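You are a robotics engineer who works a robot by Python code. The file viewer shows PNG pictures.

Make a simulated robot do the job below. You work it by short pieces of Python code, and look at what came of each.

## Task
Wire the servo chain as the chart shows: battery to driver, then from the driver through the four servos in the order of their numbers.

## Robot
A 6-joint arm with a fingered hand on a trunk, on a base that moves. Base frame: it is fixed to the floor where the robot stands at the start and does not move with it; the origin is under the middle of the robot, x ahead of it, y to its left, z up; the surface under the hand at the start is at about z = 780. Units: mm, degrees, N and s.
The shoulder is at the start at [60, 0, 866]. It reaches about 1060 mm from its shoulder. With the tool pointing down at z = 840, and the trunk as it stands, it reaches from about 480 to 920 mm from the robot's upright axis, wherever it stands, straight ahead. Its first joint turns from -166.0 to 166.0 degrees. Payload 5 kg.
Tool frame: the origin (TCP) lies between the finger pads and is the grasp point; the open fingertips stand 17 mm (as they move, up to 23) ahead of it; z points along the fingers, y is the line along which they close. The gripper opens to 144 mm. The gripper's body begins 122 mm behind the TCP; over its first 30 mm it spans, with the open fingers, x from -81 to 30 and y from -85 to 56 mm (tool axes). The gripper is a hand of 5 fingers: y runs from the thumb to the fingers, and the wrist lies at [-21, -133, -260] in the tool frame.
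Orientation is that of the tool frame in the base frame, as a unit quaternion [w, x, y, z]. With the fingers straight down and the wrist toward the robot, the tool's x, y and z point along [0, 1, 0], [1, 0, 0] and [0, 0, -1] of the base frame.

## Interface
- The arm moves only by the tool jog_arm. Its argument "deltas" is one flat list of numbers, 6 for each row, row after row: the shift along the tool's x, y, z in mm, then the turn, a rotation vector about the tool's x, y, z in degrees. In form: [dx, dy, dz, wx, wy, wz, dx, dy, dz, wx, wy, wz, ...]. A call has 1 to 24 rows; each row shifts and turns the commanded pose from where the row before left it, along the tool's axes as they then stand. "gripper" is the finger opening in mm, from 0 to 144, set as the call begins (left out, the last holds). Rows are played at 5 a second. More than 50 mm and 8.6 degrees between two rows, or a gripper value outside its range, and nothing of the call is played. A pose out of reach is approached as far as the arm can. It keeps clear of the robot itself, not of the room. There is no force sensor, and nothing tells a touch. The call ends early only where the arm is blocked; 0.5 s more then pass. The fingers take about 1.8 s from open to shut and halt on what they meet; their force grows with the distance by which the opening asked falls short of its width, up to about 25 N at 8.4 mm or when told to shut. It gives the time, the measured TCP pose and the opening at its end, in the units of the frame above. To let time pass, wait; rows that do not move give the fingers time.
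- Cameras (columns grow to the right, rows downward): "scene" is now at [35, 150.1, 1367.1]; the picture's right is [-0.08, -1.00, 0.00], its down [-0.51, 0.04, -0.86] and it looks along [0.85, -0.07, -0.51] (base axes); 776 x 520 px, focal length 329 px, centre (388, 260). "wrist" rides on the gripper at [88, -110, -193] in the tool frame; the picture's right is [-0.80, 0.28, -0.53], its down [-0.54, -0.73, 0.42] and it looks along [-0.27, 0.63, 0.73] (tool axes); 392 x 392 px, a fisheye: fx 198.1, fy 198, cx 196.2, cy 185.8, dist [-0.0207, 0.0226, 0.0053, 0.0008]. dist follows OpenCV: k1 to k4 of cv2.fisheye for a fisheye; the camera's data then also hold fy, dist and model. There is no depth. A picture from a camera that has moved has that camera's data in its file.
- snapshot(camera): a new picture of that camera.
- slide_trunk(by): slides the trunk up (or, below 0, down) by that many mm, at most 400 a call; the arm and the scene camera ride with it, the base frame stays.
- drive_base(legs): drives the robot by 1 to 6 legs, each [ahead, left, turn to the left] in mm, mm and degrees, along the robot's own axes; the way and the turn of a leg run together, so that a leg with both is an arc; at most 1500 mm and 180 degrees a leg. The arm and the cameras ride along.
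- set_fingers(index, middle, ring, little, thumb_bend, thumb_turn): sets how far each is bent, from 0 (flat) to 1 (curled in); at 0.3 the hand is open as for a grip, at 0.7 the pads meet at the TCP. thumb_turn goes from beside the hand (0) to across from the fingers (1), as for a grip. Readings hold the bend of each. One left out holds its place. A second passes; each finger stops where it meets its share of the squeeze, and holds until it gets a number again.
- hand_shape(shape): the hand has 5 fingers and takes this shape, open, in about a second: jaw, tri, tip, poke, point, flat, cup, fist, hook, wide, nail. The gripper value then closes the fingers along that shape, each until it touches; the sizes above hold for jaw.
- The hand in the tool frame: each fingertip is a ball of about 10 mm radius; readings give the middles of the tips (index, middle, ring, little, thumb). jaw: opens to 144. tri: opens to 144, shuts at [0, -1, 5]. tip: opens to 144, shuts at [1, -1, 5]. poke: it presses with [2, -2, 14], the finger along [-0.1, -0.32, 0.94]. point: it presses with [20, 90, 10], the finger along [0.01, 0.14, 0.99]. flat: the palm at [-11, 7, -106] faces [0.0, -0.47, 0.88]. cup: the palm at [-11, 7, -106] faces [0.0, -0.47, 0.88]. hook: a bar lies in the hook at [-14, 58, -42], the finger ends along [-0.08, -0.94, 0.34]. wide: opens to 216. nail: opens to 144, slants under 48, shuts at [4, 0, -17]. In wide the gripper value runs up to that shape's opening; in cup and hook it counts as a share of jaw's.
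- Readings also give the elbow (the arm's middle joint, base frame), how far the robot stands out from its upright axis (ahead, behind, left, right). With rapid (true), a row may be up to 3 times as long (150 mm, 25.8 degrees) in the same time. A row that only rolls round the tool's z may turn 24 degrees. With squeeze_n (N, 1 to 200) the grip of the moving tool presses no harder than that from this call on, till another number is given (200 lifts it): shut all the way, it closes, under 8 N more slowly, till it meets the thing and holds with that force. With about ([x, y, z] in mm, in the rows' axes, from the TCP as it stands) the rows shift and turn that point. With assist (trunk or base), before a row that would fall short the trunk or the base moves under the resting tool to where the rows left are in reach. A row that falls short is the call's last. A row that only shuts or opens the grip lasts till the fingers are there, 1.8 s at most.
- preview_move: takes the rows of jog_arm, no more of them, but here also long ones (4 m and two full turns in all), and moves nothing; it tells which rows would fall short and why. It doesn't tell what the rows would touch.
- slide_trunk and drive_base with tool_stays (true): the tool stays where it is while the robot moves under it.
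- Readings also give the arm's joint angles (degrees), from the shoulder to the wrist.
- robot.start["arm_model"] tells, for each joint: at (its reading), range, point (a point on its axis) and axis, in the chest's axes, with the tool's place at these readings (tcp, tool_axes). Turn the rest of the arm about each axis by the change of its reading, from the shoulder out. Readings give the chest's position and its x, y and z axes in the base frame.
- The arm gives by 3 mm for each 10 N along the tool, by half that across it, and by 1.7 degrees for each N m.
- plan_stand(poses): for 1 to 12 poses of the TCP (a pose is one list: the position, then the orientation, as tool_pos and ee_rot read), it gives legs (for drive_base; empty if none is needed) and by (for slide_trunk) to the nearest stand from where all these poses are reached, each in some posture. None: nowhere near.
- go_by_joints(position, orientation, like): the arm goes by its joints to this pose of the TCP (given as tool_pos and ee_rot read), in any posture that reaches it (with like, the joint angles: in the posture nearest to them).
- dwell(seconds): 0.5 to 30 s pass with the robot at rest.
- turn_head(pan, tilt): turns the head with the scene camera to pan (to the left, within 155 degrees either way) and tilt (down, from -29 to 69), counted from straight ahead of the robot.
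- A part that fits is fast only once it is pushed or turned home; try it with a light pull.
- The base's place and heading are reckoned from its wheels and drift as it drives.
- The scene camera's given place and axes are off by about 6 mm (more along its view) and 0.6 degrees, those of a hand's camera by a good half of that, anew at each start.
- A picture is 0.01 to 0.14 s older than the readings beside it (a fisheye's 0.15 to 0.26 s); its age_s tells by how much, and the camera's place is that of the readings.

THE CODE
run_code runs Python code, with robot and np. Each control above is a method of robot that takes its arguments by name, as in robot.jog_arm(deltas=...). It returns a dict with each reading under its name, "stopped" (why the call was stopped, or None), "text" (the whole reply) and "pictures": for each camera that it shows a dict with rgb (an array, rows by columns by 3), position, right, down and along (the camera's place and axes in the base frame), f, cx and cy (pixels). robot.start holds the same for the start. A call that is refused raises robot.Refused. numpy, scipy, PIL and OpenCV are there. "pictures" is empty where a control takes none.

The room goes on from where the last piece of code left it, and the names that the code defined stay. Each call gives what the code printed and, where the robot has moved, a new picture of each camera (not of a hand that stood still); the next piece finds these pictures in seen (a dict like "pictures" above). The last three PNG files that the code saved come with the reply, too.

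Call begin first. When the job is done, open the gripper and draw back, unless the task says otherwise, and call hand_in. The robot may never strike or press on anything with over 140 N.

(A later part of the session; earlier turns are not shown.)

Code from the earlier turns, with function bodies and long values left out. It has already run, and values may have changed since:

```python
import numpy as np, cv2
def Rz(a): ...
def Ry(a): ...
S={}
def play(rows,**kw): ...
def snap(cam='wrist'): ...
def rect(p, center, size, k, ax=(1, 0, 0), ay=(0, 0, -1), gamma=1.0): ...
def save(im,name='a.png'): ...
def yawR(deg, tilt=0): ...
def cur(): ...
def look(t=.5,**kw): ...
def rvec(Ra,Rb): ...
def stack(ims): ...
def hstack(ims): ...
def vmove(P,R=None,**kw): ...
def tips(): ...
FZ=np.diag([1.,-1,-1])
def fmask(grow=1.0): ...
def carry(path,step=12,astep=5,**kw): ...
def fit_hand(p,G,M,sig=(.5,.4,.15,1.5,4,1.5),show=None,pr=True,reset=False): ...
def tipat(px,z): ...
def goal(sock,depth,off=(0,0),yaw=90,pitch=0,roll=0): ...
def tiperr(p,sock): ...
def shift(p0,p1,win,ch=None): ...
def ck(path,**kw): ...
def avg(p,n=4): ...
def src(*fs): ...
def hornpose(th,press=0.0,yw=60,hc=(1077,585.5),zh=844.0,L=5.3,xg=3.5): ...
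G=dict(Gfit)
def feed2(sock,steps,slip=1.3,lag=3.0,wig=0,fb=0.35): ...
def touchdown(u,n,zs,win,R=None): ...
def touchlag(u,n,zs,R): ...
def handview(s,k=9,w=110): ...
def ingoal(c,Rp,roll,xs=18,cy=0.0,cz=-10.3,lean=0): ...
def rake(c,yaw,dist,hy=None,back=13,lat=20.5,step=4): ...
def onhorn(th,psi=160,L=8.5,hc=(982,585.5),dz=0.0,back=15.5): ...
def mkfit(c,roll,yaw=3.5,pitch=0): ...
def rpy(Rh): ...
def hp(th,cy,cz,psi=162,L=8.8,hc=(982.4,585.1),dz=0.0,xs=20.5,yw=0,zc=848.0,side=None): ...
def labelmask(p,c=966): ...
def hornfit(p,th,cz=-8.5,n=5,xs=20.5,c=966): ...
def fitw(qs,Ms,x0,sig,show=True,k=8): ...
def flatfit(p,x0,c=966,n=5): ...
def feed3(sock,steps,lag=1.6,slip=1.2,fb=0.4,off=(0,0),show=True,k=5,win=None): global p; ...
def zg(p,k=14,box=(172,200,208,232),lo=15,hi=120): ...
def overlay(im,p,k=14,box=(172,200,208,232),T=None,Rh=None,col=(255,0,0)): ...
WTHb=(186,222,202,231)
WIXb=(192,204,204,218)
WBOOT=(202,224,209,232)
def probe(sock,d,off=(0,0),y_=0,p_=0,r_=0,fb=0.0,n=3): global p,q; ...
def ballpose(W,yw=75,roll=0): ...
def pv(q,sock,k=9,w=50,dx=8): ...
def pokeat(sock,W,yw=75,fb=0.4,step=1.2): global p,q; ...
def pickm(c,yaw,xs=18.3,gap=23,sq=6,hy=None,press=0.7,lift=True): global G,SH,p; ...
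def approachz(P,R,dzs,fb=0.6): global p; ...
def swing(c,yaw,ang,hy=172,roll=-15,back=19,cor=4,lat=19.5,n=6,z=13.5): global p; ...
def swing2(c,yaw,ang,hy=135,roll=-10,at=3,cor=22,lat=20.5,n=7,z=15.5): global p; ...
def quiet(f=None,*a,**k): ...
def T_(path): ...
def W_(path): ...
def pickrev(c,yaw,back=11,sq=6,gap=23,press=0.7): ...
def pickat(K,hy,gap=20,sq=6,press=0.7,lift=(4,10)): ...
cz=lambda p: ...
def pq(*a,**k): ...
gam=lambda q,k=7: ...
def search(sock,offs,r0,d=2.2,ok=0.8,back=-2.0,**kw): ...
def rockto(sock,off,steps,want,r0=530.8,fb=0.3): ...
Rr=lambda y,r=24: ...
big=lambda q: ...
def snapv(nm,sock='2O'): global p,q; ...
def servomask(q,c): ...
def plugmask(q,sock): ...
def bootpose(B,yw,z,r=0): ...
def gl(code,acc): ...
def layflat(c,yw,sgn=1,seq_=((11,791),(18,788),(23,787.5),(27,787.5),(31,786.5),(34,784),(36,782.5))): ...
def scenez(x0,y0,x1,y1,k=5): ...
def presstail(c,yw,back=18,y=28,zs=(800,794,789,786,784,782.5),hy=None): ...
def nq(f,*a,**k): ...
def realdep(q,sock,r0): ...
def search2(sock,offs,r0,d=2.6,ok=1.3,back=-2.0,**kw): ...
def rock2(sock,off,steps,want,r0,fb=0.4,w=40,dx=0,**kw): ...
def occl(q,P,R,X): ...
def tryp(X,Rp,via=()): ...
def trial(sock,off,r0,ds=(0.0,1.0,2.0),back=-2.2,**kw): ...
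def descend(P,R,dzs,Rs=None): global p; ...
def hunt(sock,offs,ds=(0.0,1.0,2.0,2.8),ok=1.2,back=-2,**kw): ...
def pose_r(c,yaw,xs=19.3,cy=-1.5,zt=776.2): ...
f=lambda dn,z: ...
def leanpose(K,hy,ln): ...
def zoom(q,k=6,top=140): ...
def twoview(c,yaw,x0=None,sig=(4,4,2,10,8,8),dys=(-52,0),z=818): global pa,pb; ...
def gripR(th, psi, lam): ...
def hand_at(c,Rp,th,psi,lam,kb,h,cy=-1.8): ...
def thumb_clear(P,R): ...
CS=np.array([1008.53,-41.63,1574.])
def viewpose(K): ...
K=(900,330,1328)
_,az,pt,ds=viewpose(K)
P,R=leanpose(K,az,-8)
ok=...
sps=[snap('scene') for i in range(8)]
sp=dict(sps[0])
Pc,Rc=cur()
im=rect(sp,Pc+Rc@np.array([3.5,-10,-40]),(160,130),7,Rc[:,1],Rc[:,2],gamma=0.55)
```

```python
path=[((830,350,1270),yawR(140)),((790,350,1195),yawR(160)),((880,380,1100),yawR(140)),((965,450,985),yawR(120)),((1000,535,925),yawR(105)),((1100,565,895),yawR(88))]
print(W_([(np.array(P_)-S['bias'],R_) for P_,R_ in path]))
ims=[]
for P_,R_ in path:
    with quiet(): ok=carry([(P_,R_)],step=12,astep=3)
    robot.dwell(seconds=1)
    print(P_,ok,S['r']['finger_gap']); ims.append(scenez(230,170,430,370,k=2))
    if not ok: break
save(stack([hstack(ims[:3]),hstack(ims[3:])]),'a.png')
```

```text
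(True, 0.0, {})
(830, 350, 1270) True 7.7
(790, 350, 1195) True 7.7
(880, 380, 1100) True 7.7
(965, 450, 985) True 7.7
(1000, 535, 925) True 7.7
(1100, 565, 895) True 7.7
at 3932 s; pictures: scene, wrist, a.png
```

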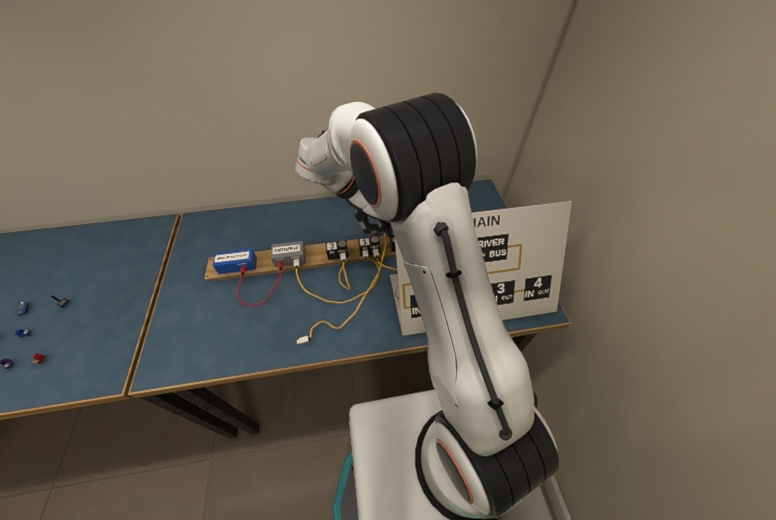

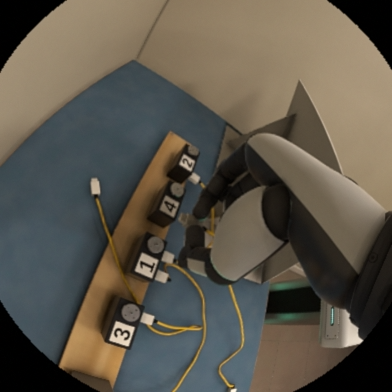

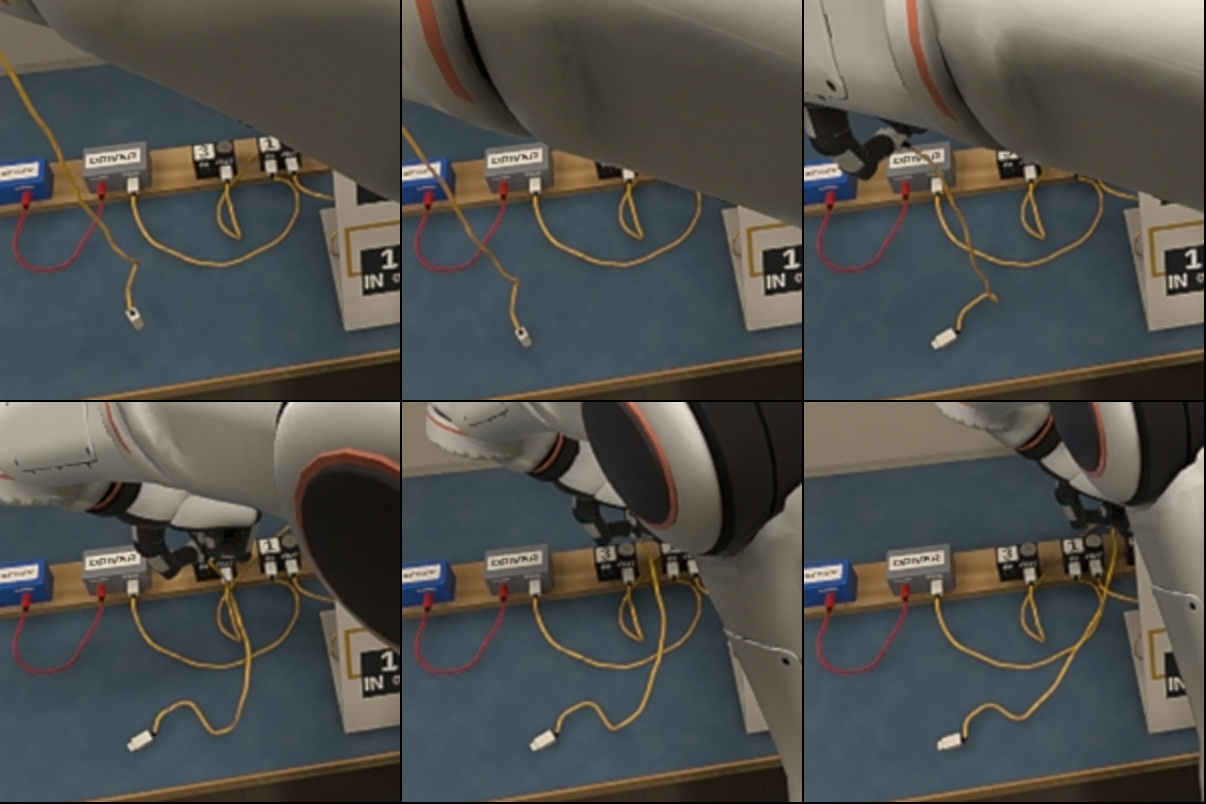

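```python
path=[((1138,538,850),yawR(83))]
print(W_([(np.array(P_)-S['bias'],R_) for P_,R_ in path]))
with quiet(): ok=carry(path,step=8,astep=3); p=look()
S['bias']=p['Pv']-S['cmd'][0]; print(ok,p['Pv'].round(1),p['nf'])
SH=[]
G2=mkfit((18.4,-2.6,-8.5),0,yaw=7.3,pitch=0)
c_,R_=fit_hand(avg(p,6),G2,fmask(1.8),sig=(0.7,0.5,0.3,2,6,1.5),show=SH); print(c_.round(2),rpy(R_).round(1),tips())
save(stack(SH),'f.png')
```

```text
(True, 0.0, {'chart': (6, 'knuckles')})
True [1140.5  533.8  851.1] 4
  hand [ 1.44  1.31 -0.36  2.74 -7.63 -0.15] tip [ 26.42  -4.82 -11.12] px [180.36 216.79] [185.35 219.54] rms 3.3 con 28
[ 19.54  -3.98 -10.2 ] [-2.8  7.3 -7.3] ([5.0, 13.3, -15.9], [3.3, -16.8, -17.6], 7.7)
at 3935 s; pictures: scene, wrist, f.png
```

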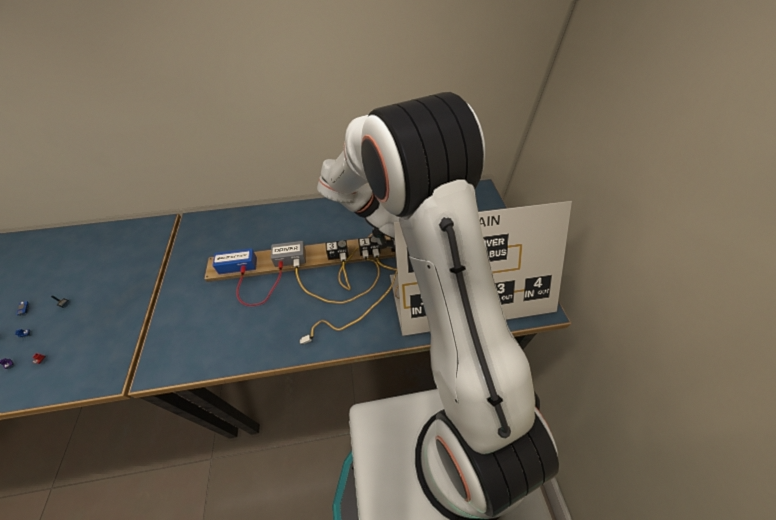

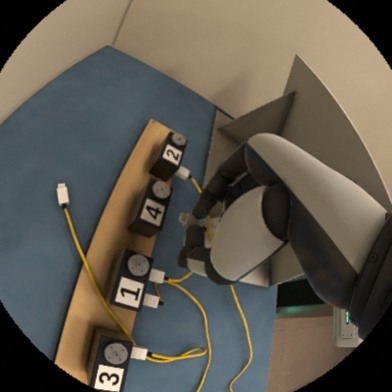

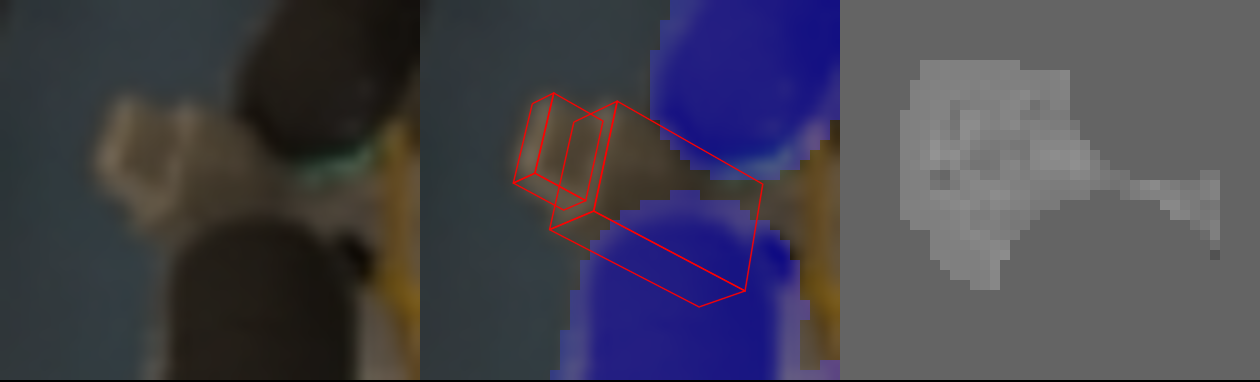

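```python
q=avg(p,8); SH=[]
G2=mkfit((18.5,-2.9,-8.4),0,yaw=7.5,pitch=0)
c_,R_=fit_hand(q,G2,fmask(1.8),sig=(0.3,0.2,0.05,1,6,1.0),show=SH); print(c_.round(2),rpy(R_).round(1))
save(stack(SH),'f.png')
G['px']=G2['px']; G['T']=tipat(G['px'],-9.0); G['R']=FZ@Rz(7.3)@Ry(-1.5); print(G['T'])
for d in (-4,0,4):
    P,R=goal('4I',d,off=(-0.2,-1.0)); print(P.round(1),W_([(P-S['bias'],R)]))
print(WBOOT,WTHb,WIXb)
```

```text
hand [ 0.73  0.35 -0.01  0.58 -3.68  0.05] tip [26.07 -4.27 -9.83] px [180.25 216.89] [185.46 219.46] rms 3.5 con 27
[19.14 -3.35 -9.38] [-0.6  7.6 -3.6]
[25.78655946 -3.78820565 -9.        ]
[1141.3  537.7  806.7] (False, 0.0, {'board': (14, 'knuckles'), 'chart': (3, 'knuckles')})
[1141.3  541.7  806.7] (True, 0.0, {'board': (11, 'knuckles'), 'chart': (7, 'knuckles')})
[1141.3  545.7  806.7] (True, 0.0, {'board': (8, 'knuckles'), 'chart': (11, 'knuckles')})
(202, 224, 209, 232) (186, 222, 202, 231) (192, 204, 204, 218)
at 3935 s; pictures: f.png
```

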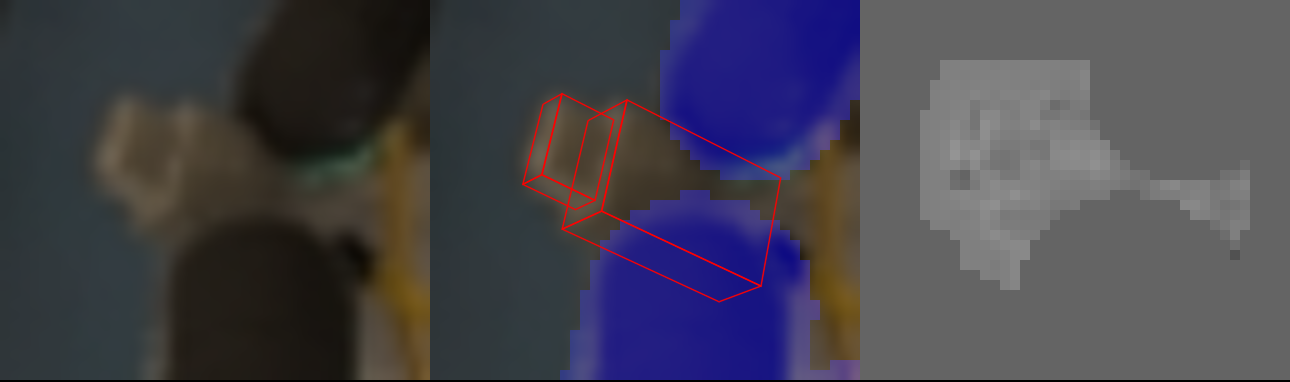

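```python
P,R=goal('4I',-2.8,off=(-0.2,-1.0))
ok=descend(P,R,[40,26,14,6,2,0,0]); print(ok)
with quiet(): p=look()
q=avg(p,6); ref=q; seq=[p]; S['off']=(-0.2,-1.0); S['kw']={}
print(tiperr(p,'4I').round(2))
save(hstack([pv(q,'4I'),zoom(q,k=4,top=110)]) if False else pv(q,'4I',k=12),'a.png'); save(zoom(q,k=8,top=110),'b.png')
```

```text
40 [-0.1  -1.26 -1.18] [ 0.08 -0.27 -1.09] 4 7.7
26 [ 0.34  0.5  -0.09] [ 0.05 -0.26 -1.05] 3 7.7
14 [-0.01 -0.24  0.37] [ 0.12 -0.27 -1.09] 3 7.7
6 [-0.41 -0.16 -0.67] [ 0.09 -0.27 -1.08] 3 7.7
2 [-0.88  0.45  0.02] [ 0.05 -0.22 -1.09] 3 7.7
0 [ 0.4  -0.09  0.1 ] [ 0.04 -0.27 -1.08] 3 7.7
0 [ 0.41 -0.05  0.06] [ 0.05 -0.27 -1.08] 3 7.7
True
[ 0.65 -2.86 -0.89]
at 3944 s; pictures: scene, wrist, a.png, b.png
```

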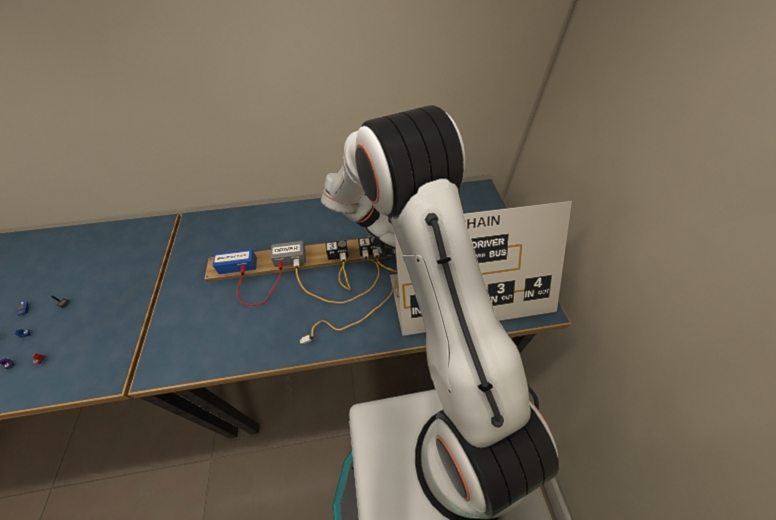

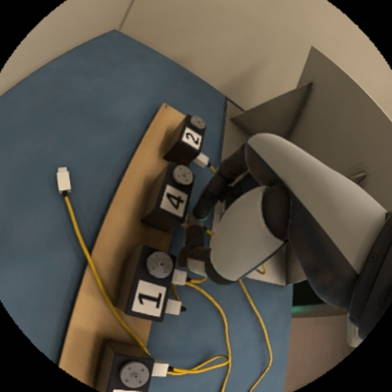

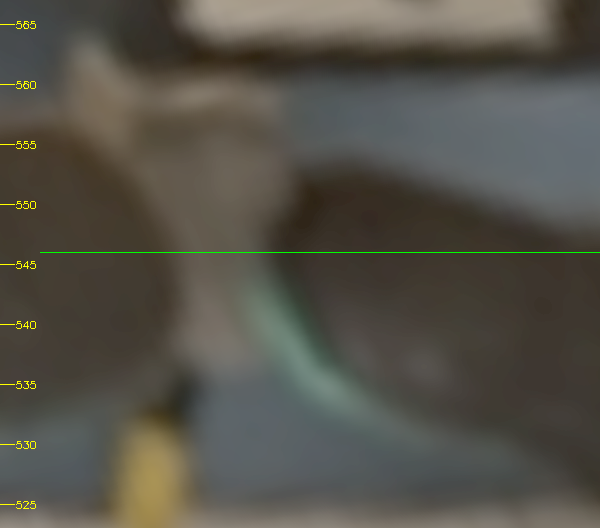

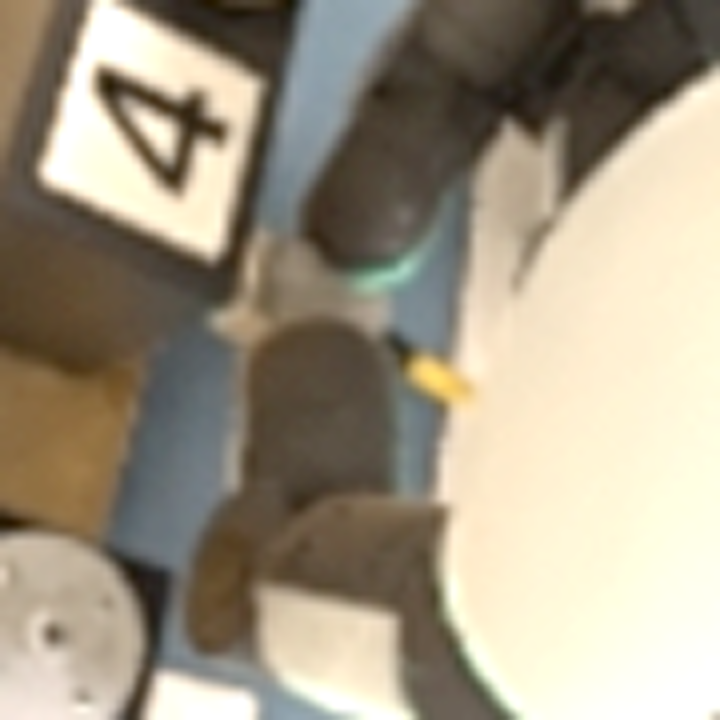

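```python
RZC=0.0
off,q0=hunt('4I',[(-0.2,-1.0),(-0.2,-0.2),(-0.2,-1.8)],ds=(0.0,1.0,2.0,2.8),ok=1.2)
print(off)
q=avg(seq[-1],5); save(pv(q,'4I',k=12),'a.png')
```

```text
(-0.2, -1.0) {} [-1.0 -0.0 -1.2 r-0.05] [0.6 0.9 -1.1 r0.10] [0.2 1.1 -0.9 r0.09] [0.3 1.4 -1.0 r0.08] b [ 1.3 -0. ] 7.7
(-0.2, -0.2) {} [-0.5 -0.5 -0.3 r-0.53] [0.3 0.5 -0.7 r0.58] [-0.0 1.1 -0.2 r1.76] [0.5 1.7 -0.7 r2.02] b [-0.3  0. ] 7.5
(-0.2, -0.2)
at 3961 s; pictures: scene, wrist, a.png
```

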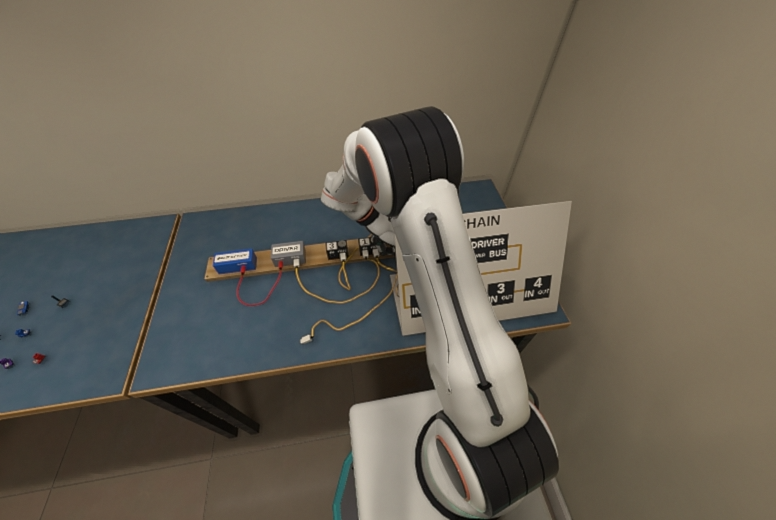

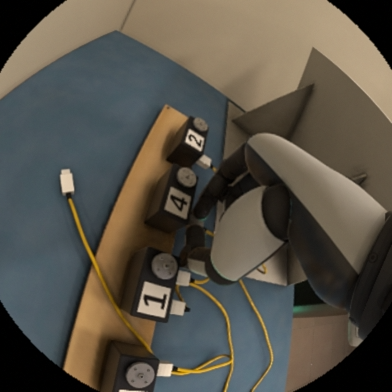

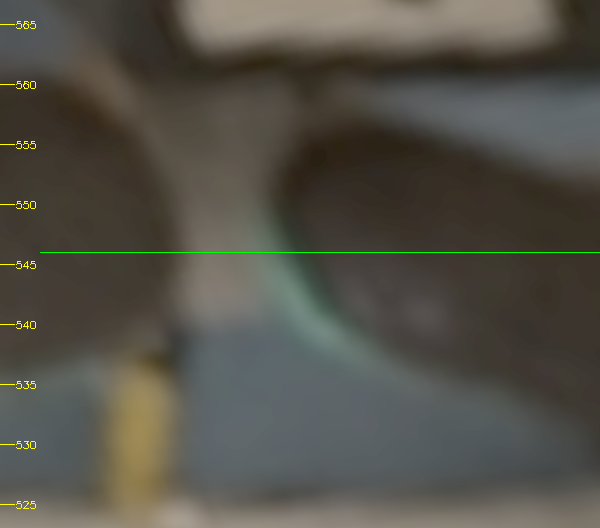

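```python
def adv(sock,off,steps,want,q0,fb=0.3,dx=8,**kw):
    ims=[]
    for d,r_ in steps:
        with quiet(): e=probe(sock,d,off=off,r_=r_,fb=fb,n=1,**kw)
        q=avg(seq[-1],5); b_=shift(q0,q,WBOOT); dep=e[1]-1.15*(b_@[0.88,0.47])
        print((d,r_),'tip',e.round(1),'boot',b_.round(1),'real %.2f'%dep,S['r']['finger_gap']); ims.append(pv(q,sock,dx=dx,w=36,k=8))
        if dep>want or d-dep>4.2: break
    save(stack([hstack(ims[i:i+5]) for i in range(0,len(ims),5)]),'a.png')
    return dep,q
dep,q=adv('4I',(-0.2,-0.3),[(3.6,0),(4.4,1.5),(5.0,-1.5),(5.6,1.5),(6.2,0)],3.3,q0)
```

```text
(3.6, 0) tip [ 0.3  2.  -0.4] boot [-0.3  0.1] real 2.25 7.5
(4.4, 1.5) tip [ 0.1  2.4 -0.4] boot [-0.1  0.3] real 2.37 7.5
(5.0, -1.5) tip [-0.3  2.5 -0.4] boot [-0.1  0.8] real 2.23 8.0
(5.6, 1.5) tip [-0.6  2.9 -0.7] boot [-0.1  0.9] real 2.42 8.3
(6.2, 0) tip [-0.5  3.3 -0.6] boot [-0.   1.1] real 2.70 8.3
at 3966 s; pictures: scene, wrist, a.png
```

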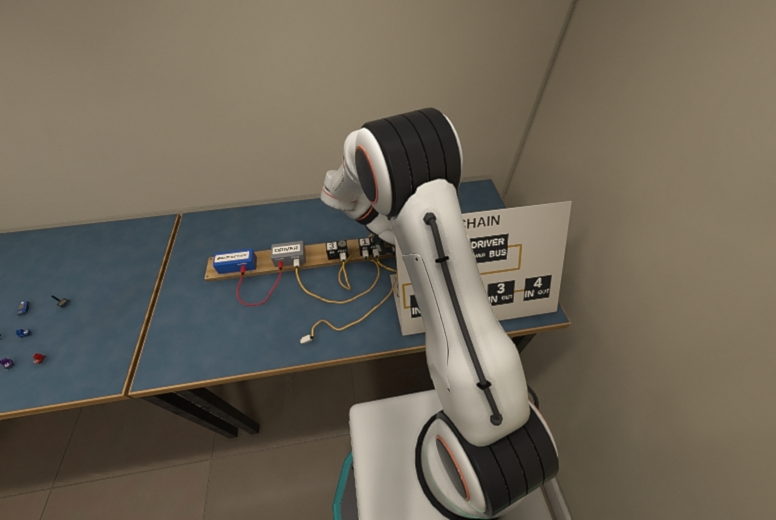

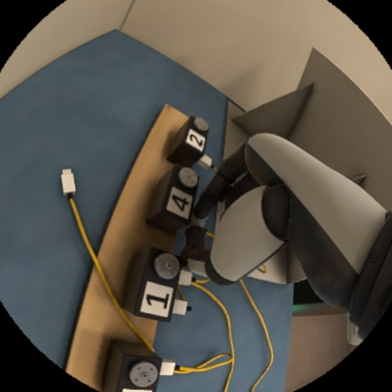

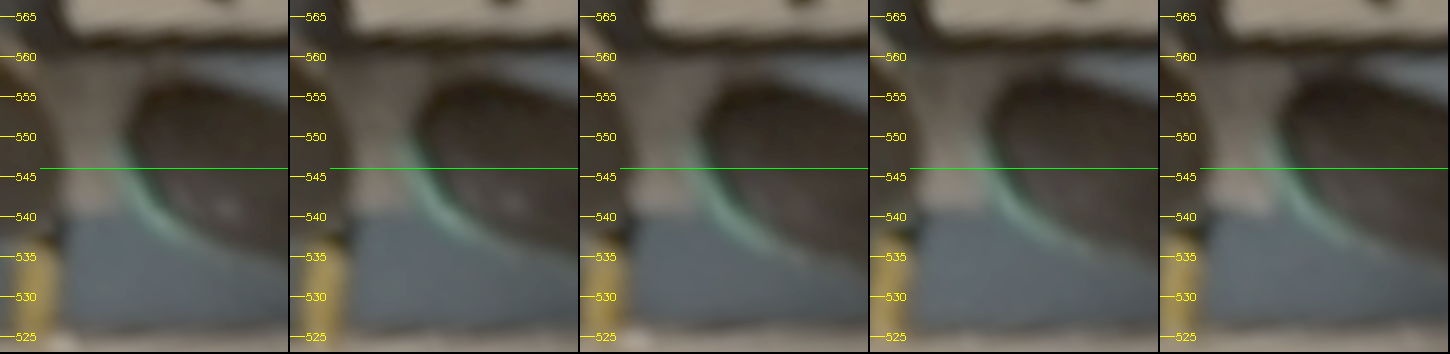

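```python
with quiet():
    probe('4I',4,off=(0.3,-0.3),n=1); probe('4I',2.8,off=(0.8,-0.3),n=1)
q=avg(seq[-1],5); print(tiperr(seq[-1],'4I').round(1),shift(q0,q,WBOOT).round(1),rvec(seq[-1]['Rv'],goal('4I',0)[1]).round(1))
dep,q=adv('4I',(0.9,-0.3),[(3.2,0),(4.0,1.5),(4.6,-1.5),(5.2,0)],3.3,q0)
```

```text
[ 0.2  2.8 -0.1] [-0.3  1. ] [-0.2 -0.1 -1.3]
(3.2, 0) tip [ 0.3  2.8 -0.1] boot [-0.2  1. ] real 2.48 7.9
(4.0, 1.5) tip [0.6 2.8 0.3] boot [-0.2  1.1] real 2.43 7.4
(4.6, -1.5) tip [ 0.3  3.  -0.5] boot [-0.2  1.1] real 2.60 7.3
(5.2, 0) tip [ 0.9  3.3 -0.5] boot [-0.1  1.1] real 2.81 7.3
at 3973 s; pictures: scene, wrist, a.png
```

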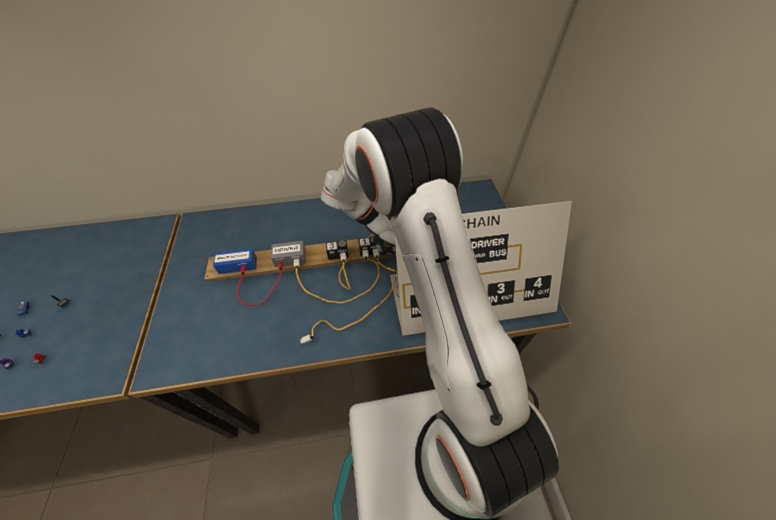

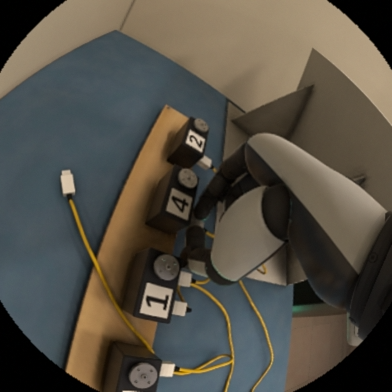

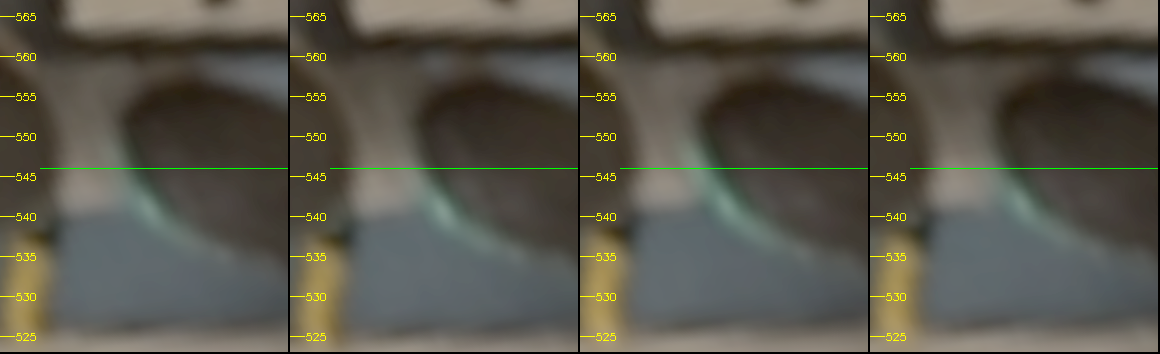

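```python
with quiet(): play([[0]*6],gripper=0,squeeze_n=14)
dep,q=adv('4I',(0.9,-0.3),[(5.8,1.5),(6.3,-1.5),(6.8,1.2),(7.2,0)],3.45,q0)
```

```text
(5.8, 1.5) tip [ 0.8  3.  -0.3] boot [-0.1  0.9] real 2.68 7.6
(6.3, -1.5) tip [ 0.3  3.1 -0.8] boot [-0.4  1. ] real 2.95 7.7
(6.8, 1.2) tip [ 0.4  3.2 -0.6] boot [-0.2  1. ] real 2.86 7.7
(7.2, 0) tip [ 0.6  3.2 -0.7] boot [-0.3  0.9] real 2.94 7.7
at 3977 s; pictures: scene, wrist, a.png
```

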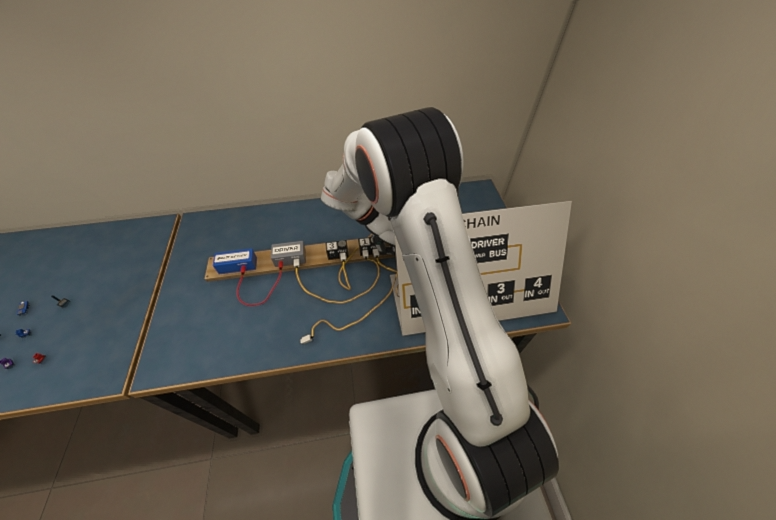

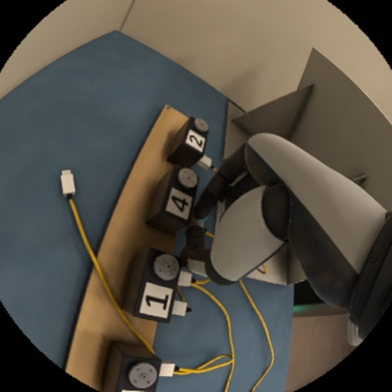

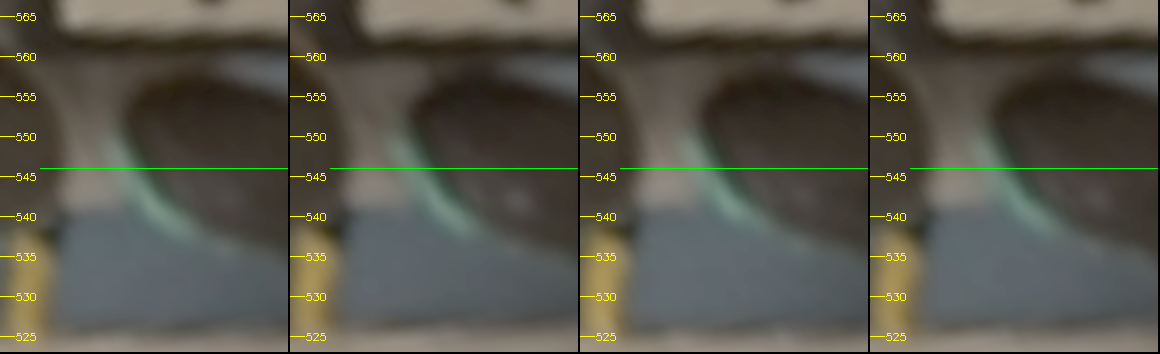

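```python
with quiet():
    probe('4I',5,off=(0.8,-0.3),n=1); probe('4I',3.4,off=(0.7,-0.3),n=1)
    play([[0]*6],gripper=0,squeeze_n=4)
P,R=goal('4I',3.4,off=(0.7,-0.3)); Kh=np.array([3.7,-1.5,-8.5]); Kw=P+R@Kh
ims=[]
for dy in (2,4,5.5):
    R2=Rz(dy)@R
    with quiet(): vmove(Kw-R2@Kh,R2,step=1,astep=1); p=look()
    q=avg(p,5); ims.append(pv(q,'4I',w=36,k=8)); print(dy,(p['Pv']+p['Rv']@Kh-Kw).round(1),shift(q0,q,WBOOT).round(1),S['r']['finger_gap'])
with quiet(): play([[0]*6],gripper=0,squeeze_n=12)
for dn in (0.8,1.6,2.3):
    with quiet(): vmove(Kw-R2@Kh+[0,dn,0],R2,step=1,astep=1); p=look()
    q=avg(p,5); ims.append(pv(q,'4I',w=36,k=8)); e=p['Pv']+p['Rv']@Kh-Kw; print(dn,e.round(1),shift(q0,q,WBOOT).round(1),S['r']['finger_gap'])
    if e[1]>0.6: break
save(stack([hstack(ims[:3]),hstack(ims[3:])]),'a.png')
```

```text
2 [ 0.2 -0.6  0.7] [-0.4  1.2] 7.7
4 [-0.2 -0.7  0.2] [-1.   1.2] 7.6
5.5 [ 0.2 -0.7  0.5] [-1.   1.3] 7.6
0.8 [ 0.4 -1.1  0.7] [-1.1  0.9] 6.7
1.6 [ 0.3 -0.8  0.6] [-0.2  0.8] 7.0
2.3 [ 0.2 -0.6  0.7] [-0.2  0.7] 6.9
at 3987 s; pictures: scene, wrist, a.png
```

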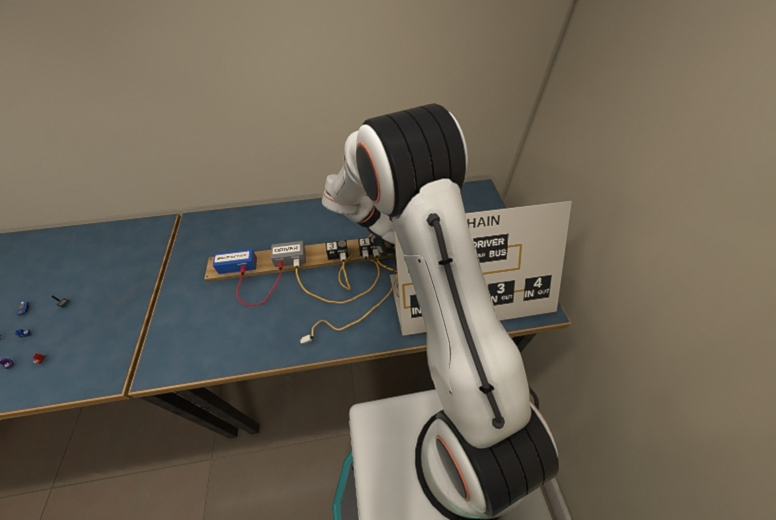

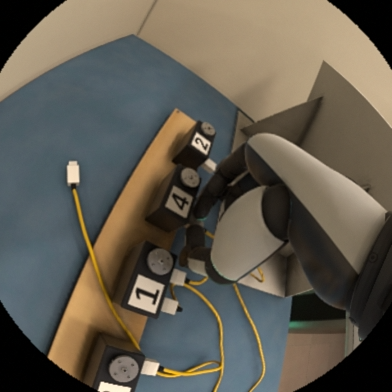

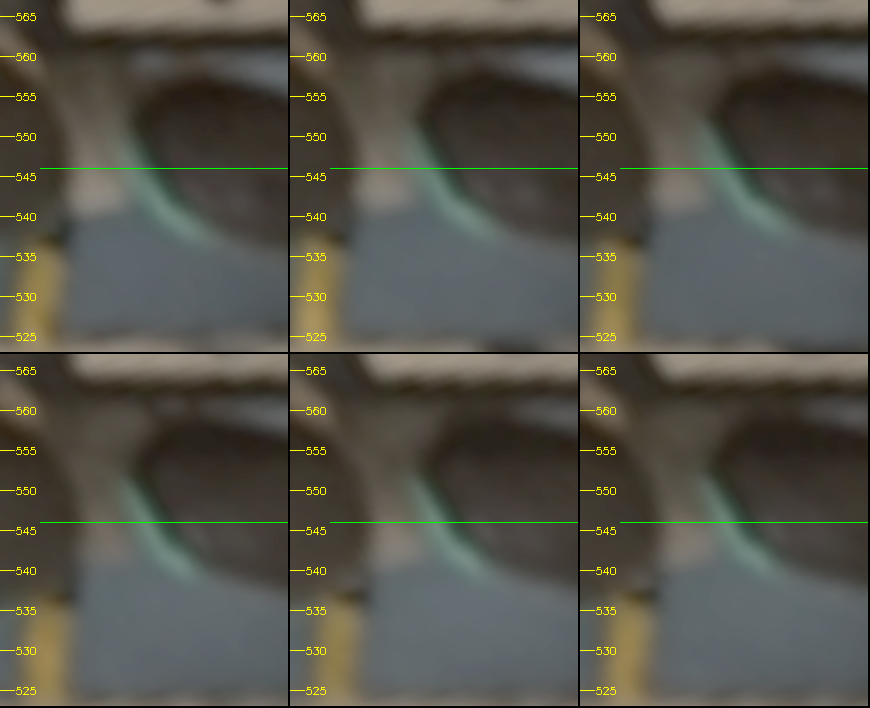

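```python
print('rot',rvec(p['Rv'],R2).round(2),'enc',rvec(cur()[1],R2).round(2),(cur()[0]-S['cmd'][0]).round(2),S['r']['fingertips'])
for pp in seq[-8:]: print(tiperr(pp,'4I').round(1),rvec(pp['Rv'],goal('4I',0)[1]).round(2),pp['nf'])
im=q['rgb'][150:330,120:300].astype(float); im=(255*(im/130).clip(0,1)**0.6).astype(np.uint8)
save(cv2.resize(im,None,fx=6,fy=6,interpolation=cv2.INTER_CUBIC),'a.png')
with quiet(): vmove(Kw-R2@Kh+[0,-0.3,0],R2,step=1,astep=1); p=look()
print('eased rot',rvec(p['Rv'],R2).round(2),'enc',rvec(cur()[1],R2).round(2),(cur()[0]-S['cmd'][0]).round(2),(p['Pv']+p['Rv']@Kh-Kw).round(1))
```

```text
rot [-0.11 -0.26 -1.27] enc [-0.05 -0.39 -1.22] [ 1.31 -9.85  0.28] [[5.0, 12.8, -15.6], [-12.0, -2.6, -83.1], [-35.6, -5.7, -92.8], [-53.9, -7.1, -99.6], [3.1, -16.4, -17.7]]
[ 0.3  3.  -0.5] [ 0.08 -1.58 -1.28] 3
[ 0.9  3.3 -0.5] [-0.22 -0.38 -1.35] 3
[ 0.8  3.  -0.3] [-0.08  1.21 -1.43] 3
[ 0.3  3.1 -0.8] [-0.19 -1.6  -1.1 ] 3
[ 0.4  3.2 -0.6] [ 0.2   0.73 -1.24] 3
[ 0.6  3.2 -0.7] [ 0.02 -0.34 -1.3 ] 3
[ 0.6  3.1 -0.6] [ 0.03 -0.32 -1.27] 3
[ 0.7  2.8 -0.3] [-0.04 -0.26 -1.21] 3
eased rot [-0.09 -0.27 -1.19] enc [-0.05 -0.39 -1.12] [ 1.58 -7.33  0.48] [ 0.5 -0.7  0.9]
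at 3988 s; pictures: scene, wrist, a.png
```

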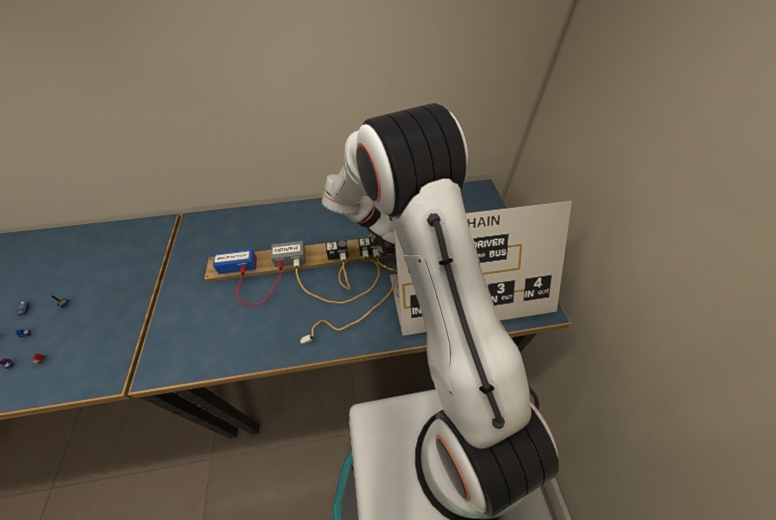

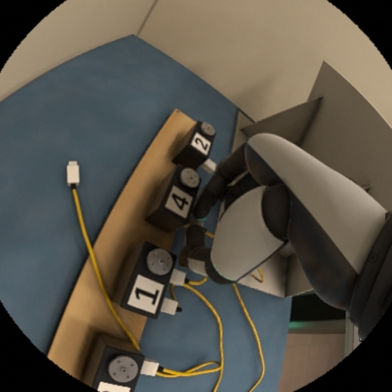

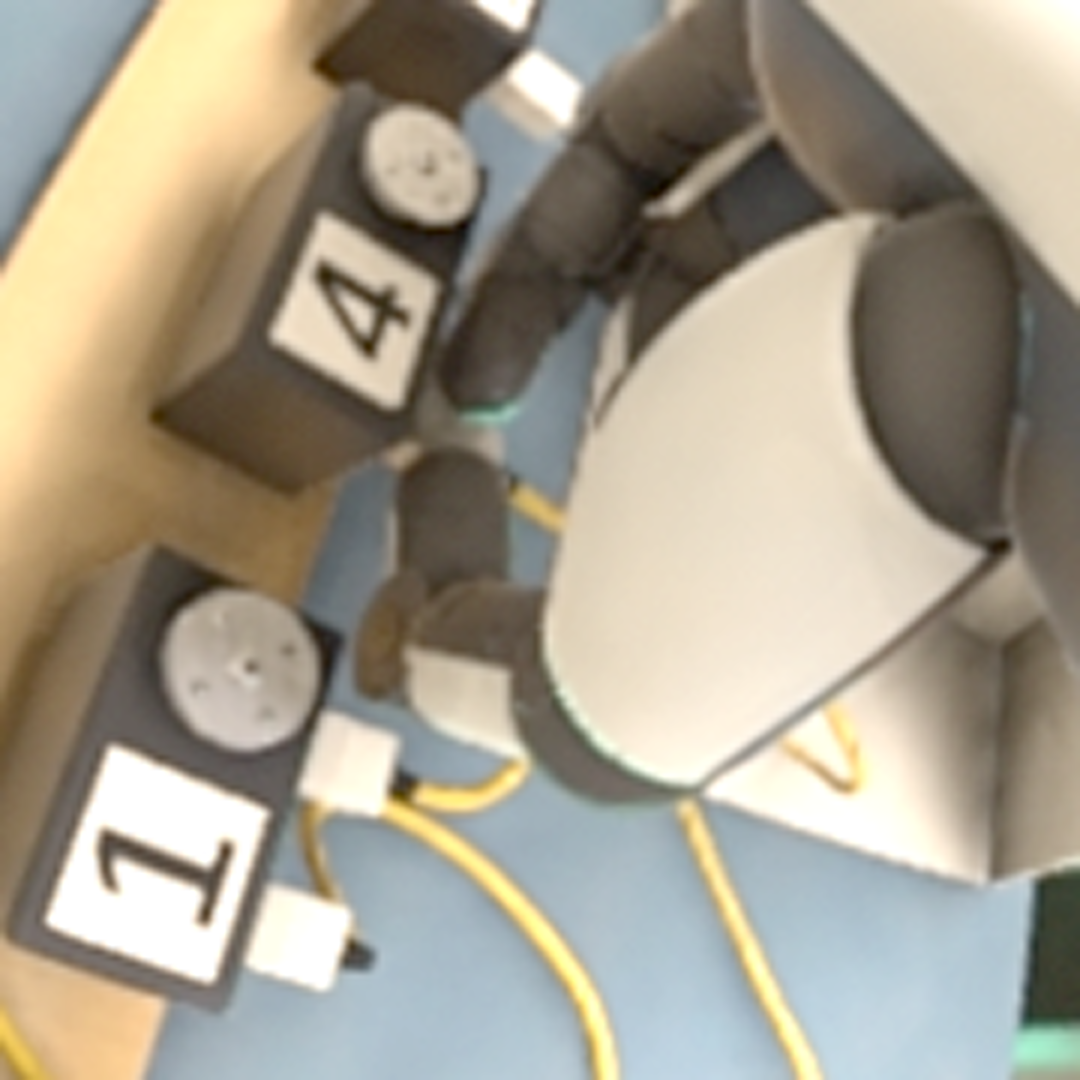

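```python
q=avg(p,5); ims=[pv(q,'4I',w=36,k=10)]
with quiet():
    vmove(Kw-R2@Kh+[0,0.3,0],R2,step=1,astep=1)
    play([[0]*6],gripper=0,squeeze_n=4); play([[0]*6],gripper=12.5); p=look()
q=avg(p,5); ims.append(pv(q,'4I',w=36,k=10)); print(tips(),(p['Pv']+p['Rv']@Kh-Kw).round(1),shift(q0,q,WBOOT).round(1))
save(hstack(ims),'a.png')
```

```text
([3.7, 16.3, -14.8], [4.3, -18.7, -16.5], 10.2) [0.6 0.3 0.8] [-0.8  2.8]
at 3991 s; pictures: scene, wrist, a.png
```

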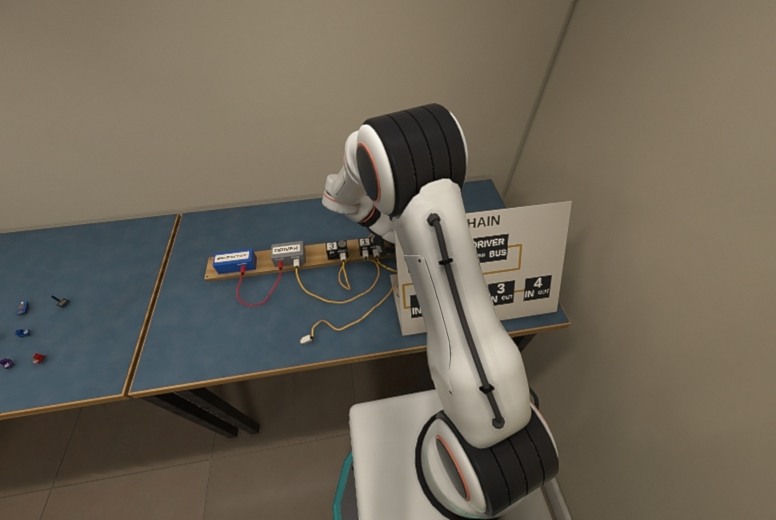

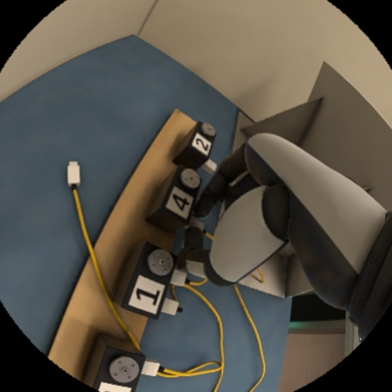

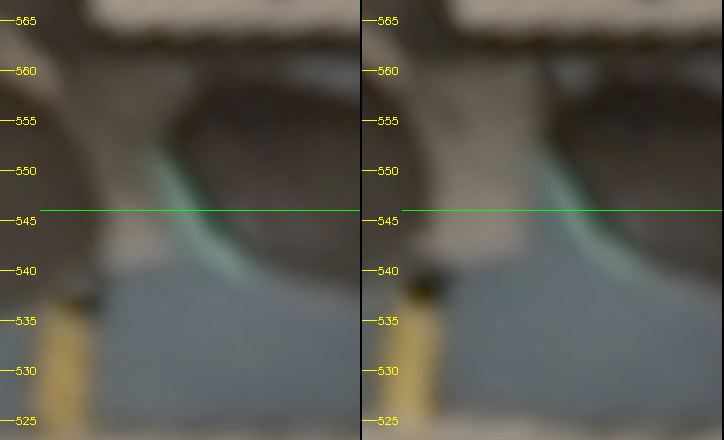

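```python
cS=np.array([1141.0,564.3,815.3])
ims=[]
with quiet(): play([[0]*6],gripper=16.5); p=look()
q=avg(p,4); ims.append(pv(q,'4I',w=36,k=8,dx=3)); print(tips())
Kn=p['Pv']+p['Rv']@np.array([3.7,-1.5,-8.3]); print('K now',Kn.round(1))
for th,psi,lam,kb,h in [(4,1,3,15.5,8.3),(8,2.5,4,16.8,8.5),(11,4,5,17.3,8.7),(11,4,5,17.3,8.7)]:
    P,R=hand_at(cS,Rz(90),th,psi,lam,kb,h,cy=-1.2)
    with quiet(): vmove(P,R@Rz(1.1),step=1.2,astep=1.5); p=look()
    e=p['Pv']-P; S['bias']=S['bias']+0.7*np.clip(e,-1,1)
    q=avg(p,4); ims.append(pv(q,'4I',w=36,k=8,dx=3)); print(th,e.round(2),rvec(p['Rv'],R).round(1),p['nf'],tips())
save(hstack(ims),'a.png')
```

```text
([2.9, 19.1, -15.5], [3.2, -20.7, -18.0], 17.5)
K now [1141.8  549.3  816.4]
4 [ 0.68 -0.03  0.17] [ 0.1 -0.2 -2.3] 3 ([2.9, 19.1, -15.5], [3.2, -20.7, -18.0], 17.5)
8 [ 0.62 -0.44 -0.2 ] [-0.3 -0.4 -2.3] 4 ([2.9, 19.1, -15.5], [3.2, -20.7, -18.0], 17.5)
11 [0.08 0.49 0.43] [ 0.  -0.4 -2.3] 4 ([2.9, 19.1, -15.5], [3.2, -20.7, -18.0], 17.5)
11 [-0.54 -0.41  0.1 ] [-0.  -0.4 -2.3] 4 ([2.9, 19.1, -15.5], [3.2, -20.7, -18.0], 17.5)
at 3998 s; pictures: scene, wrist, a.png
```

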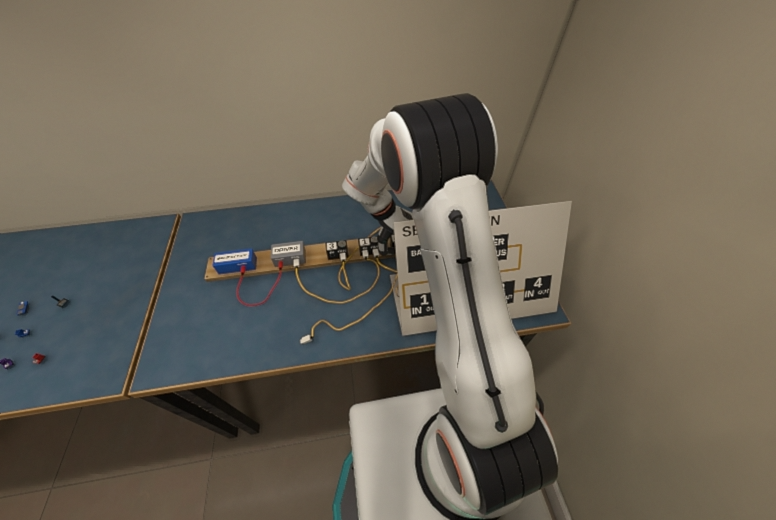

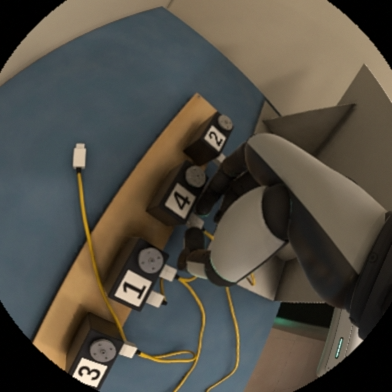

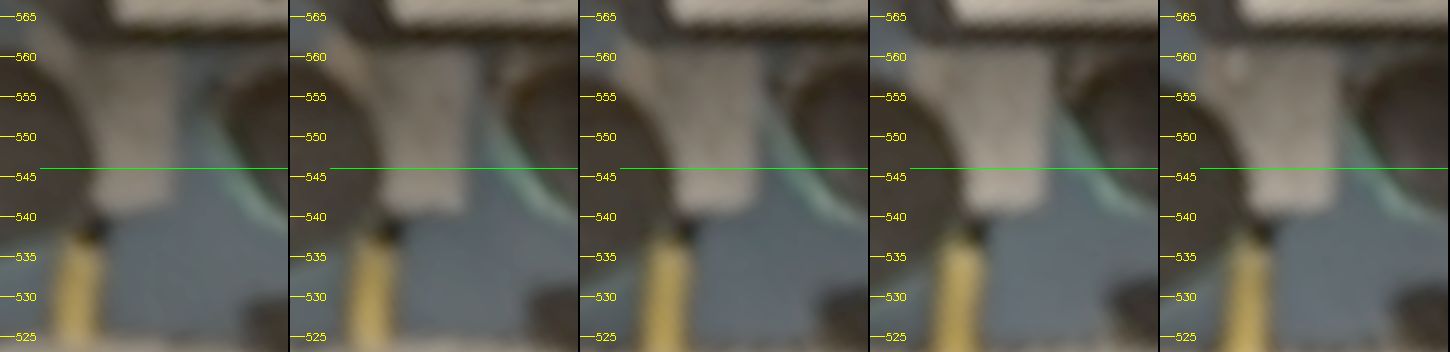

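```python
RZC=-1.1
cS=np.array([1140.8,563.9,815.3])
P,R=hand_at(cS,Rz(90),11,4,5,17.0,8.7,cy=-1.2)
for i in range(2):
    with quiet(): vmove(P,R@Rz(RZC),step=1.2,astep=1.5); p=look()
    e=p['Pv']-P; print(e.round(2),rvec(p['Rv'],R).round(1))
    if np.abs(e).max()<0.45: break
    S['bias']=S['bias']+0.6*np.clip(e,-1,1)
qo=avg(p,5); ims=[pv(qo,'4I',w=36,k=8,dx=3)]
for sq in (2,4,8):
    with quiet(): play([[0]*6],gripper=0,squeeze_n=sq); p=look()
    q=avg(p,5); ims.append(pv(q,'4I',w=36,k=8,dx=3)); print(sq,(p['Pv']-P).round(2),tips(),shift(qo,q,WBOOT).round(2))
save(hstack(ims),'a.png')
```

```text
[-0.48 -0.87 -0.09] [ 0.1  0.  -0.2]
[ 0.08 -0.24  0.19] [-0.  -0.  -0.1]
2 [ 0.11 -0.34  0.24] ([3.6, 15.3, -15.7], [2.9, -17.5, -16.7], 9.8) [-0.13 -0.18]
4 [ 0.06 -0.42  0.28] ([4.3, 14.2, -16.0], [3.4, -16.0, -17.9], 9.1) [-0.95 -0.49]
8 [ 0.1  -0.34  0.35] ([4.3, 14.2, -16.0], [3.4, -16.0, -17.9], 8.2) [-0.89 -0.71]
at 4004 s; pictures: scene, wrist, a.png
```

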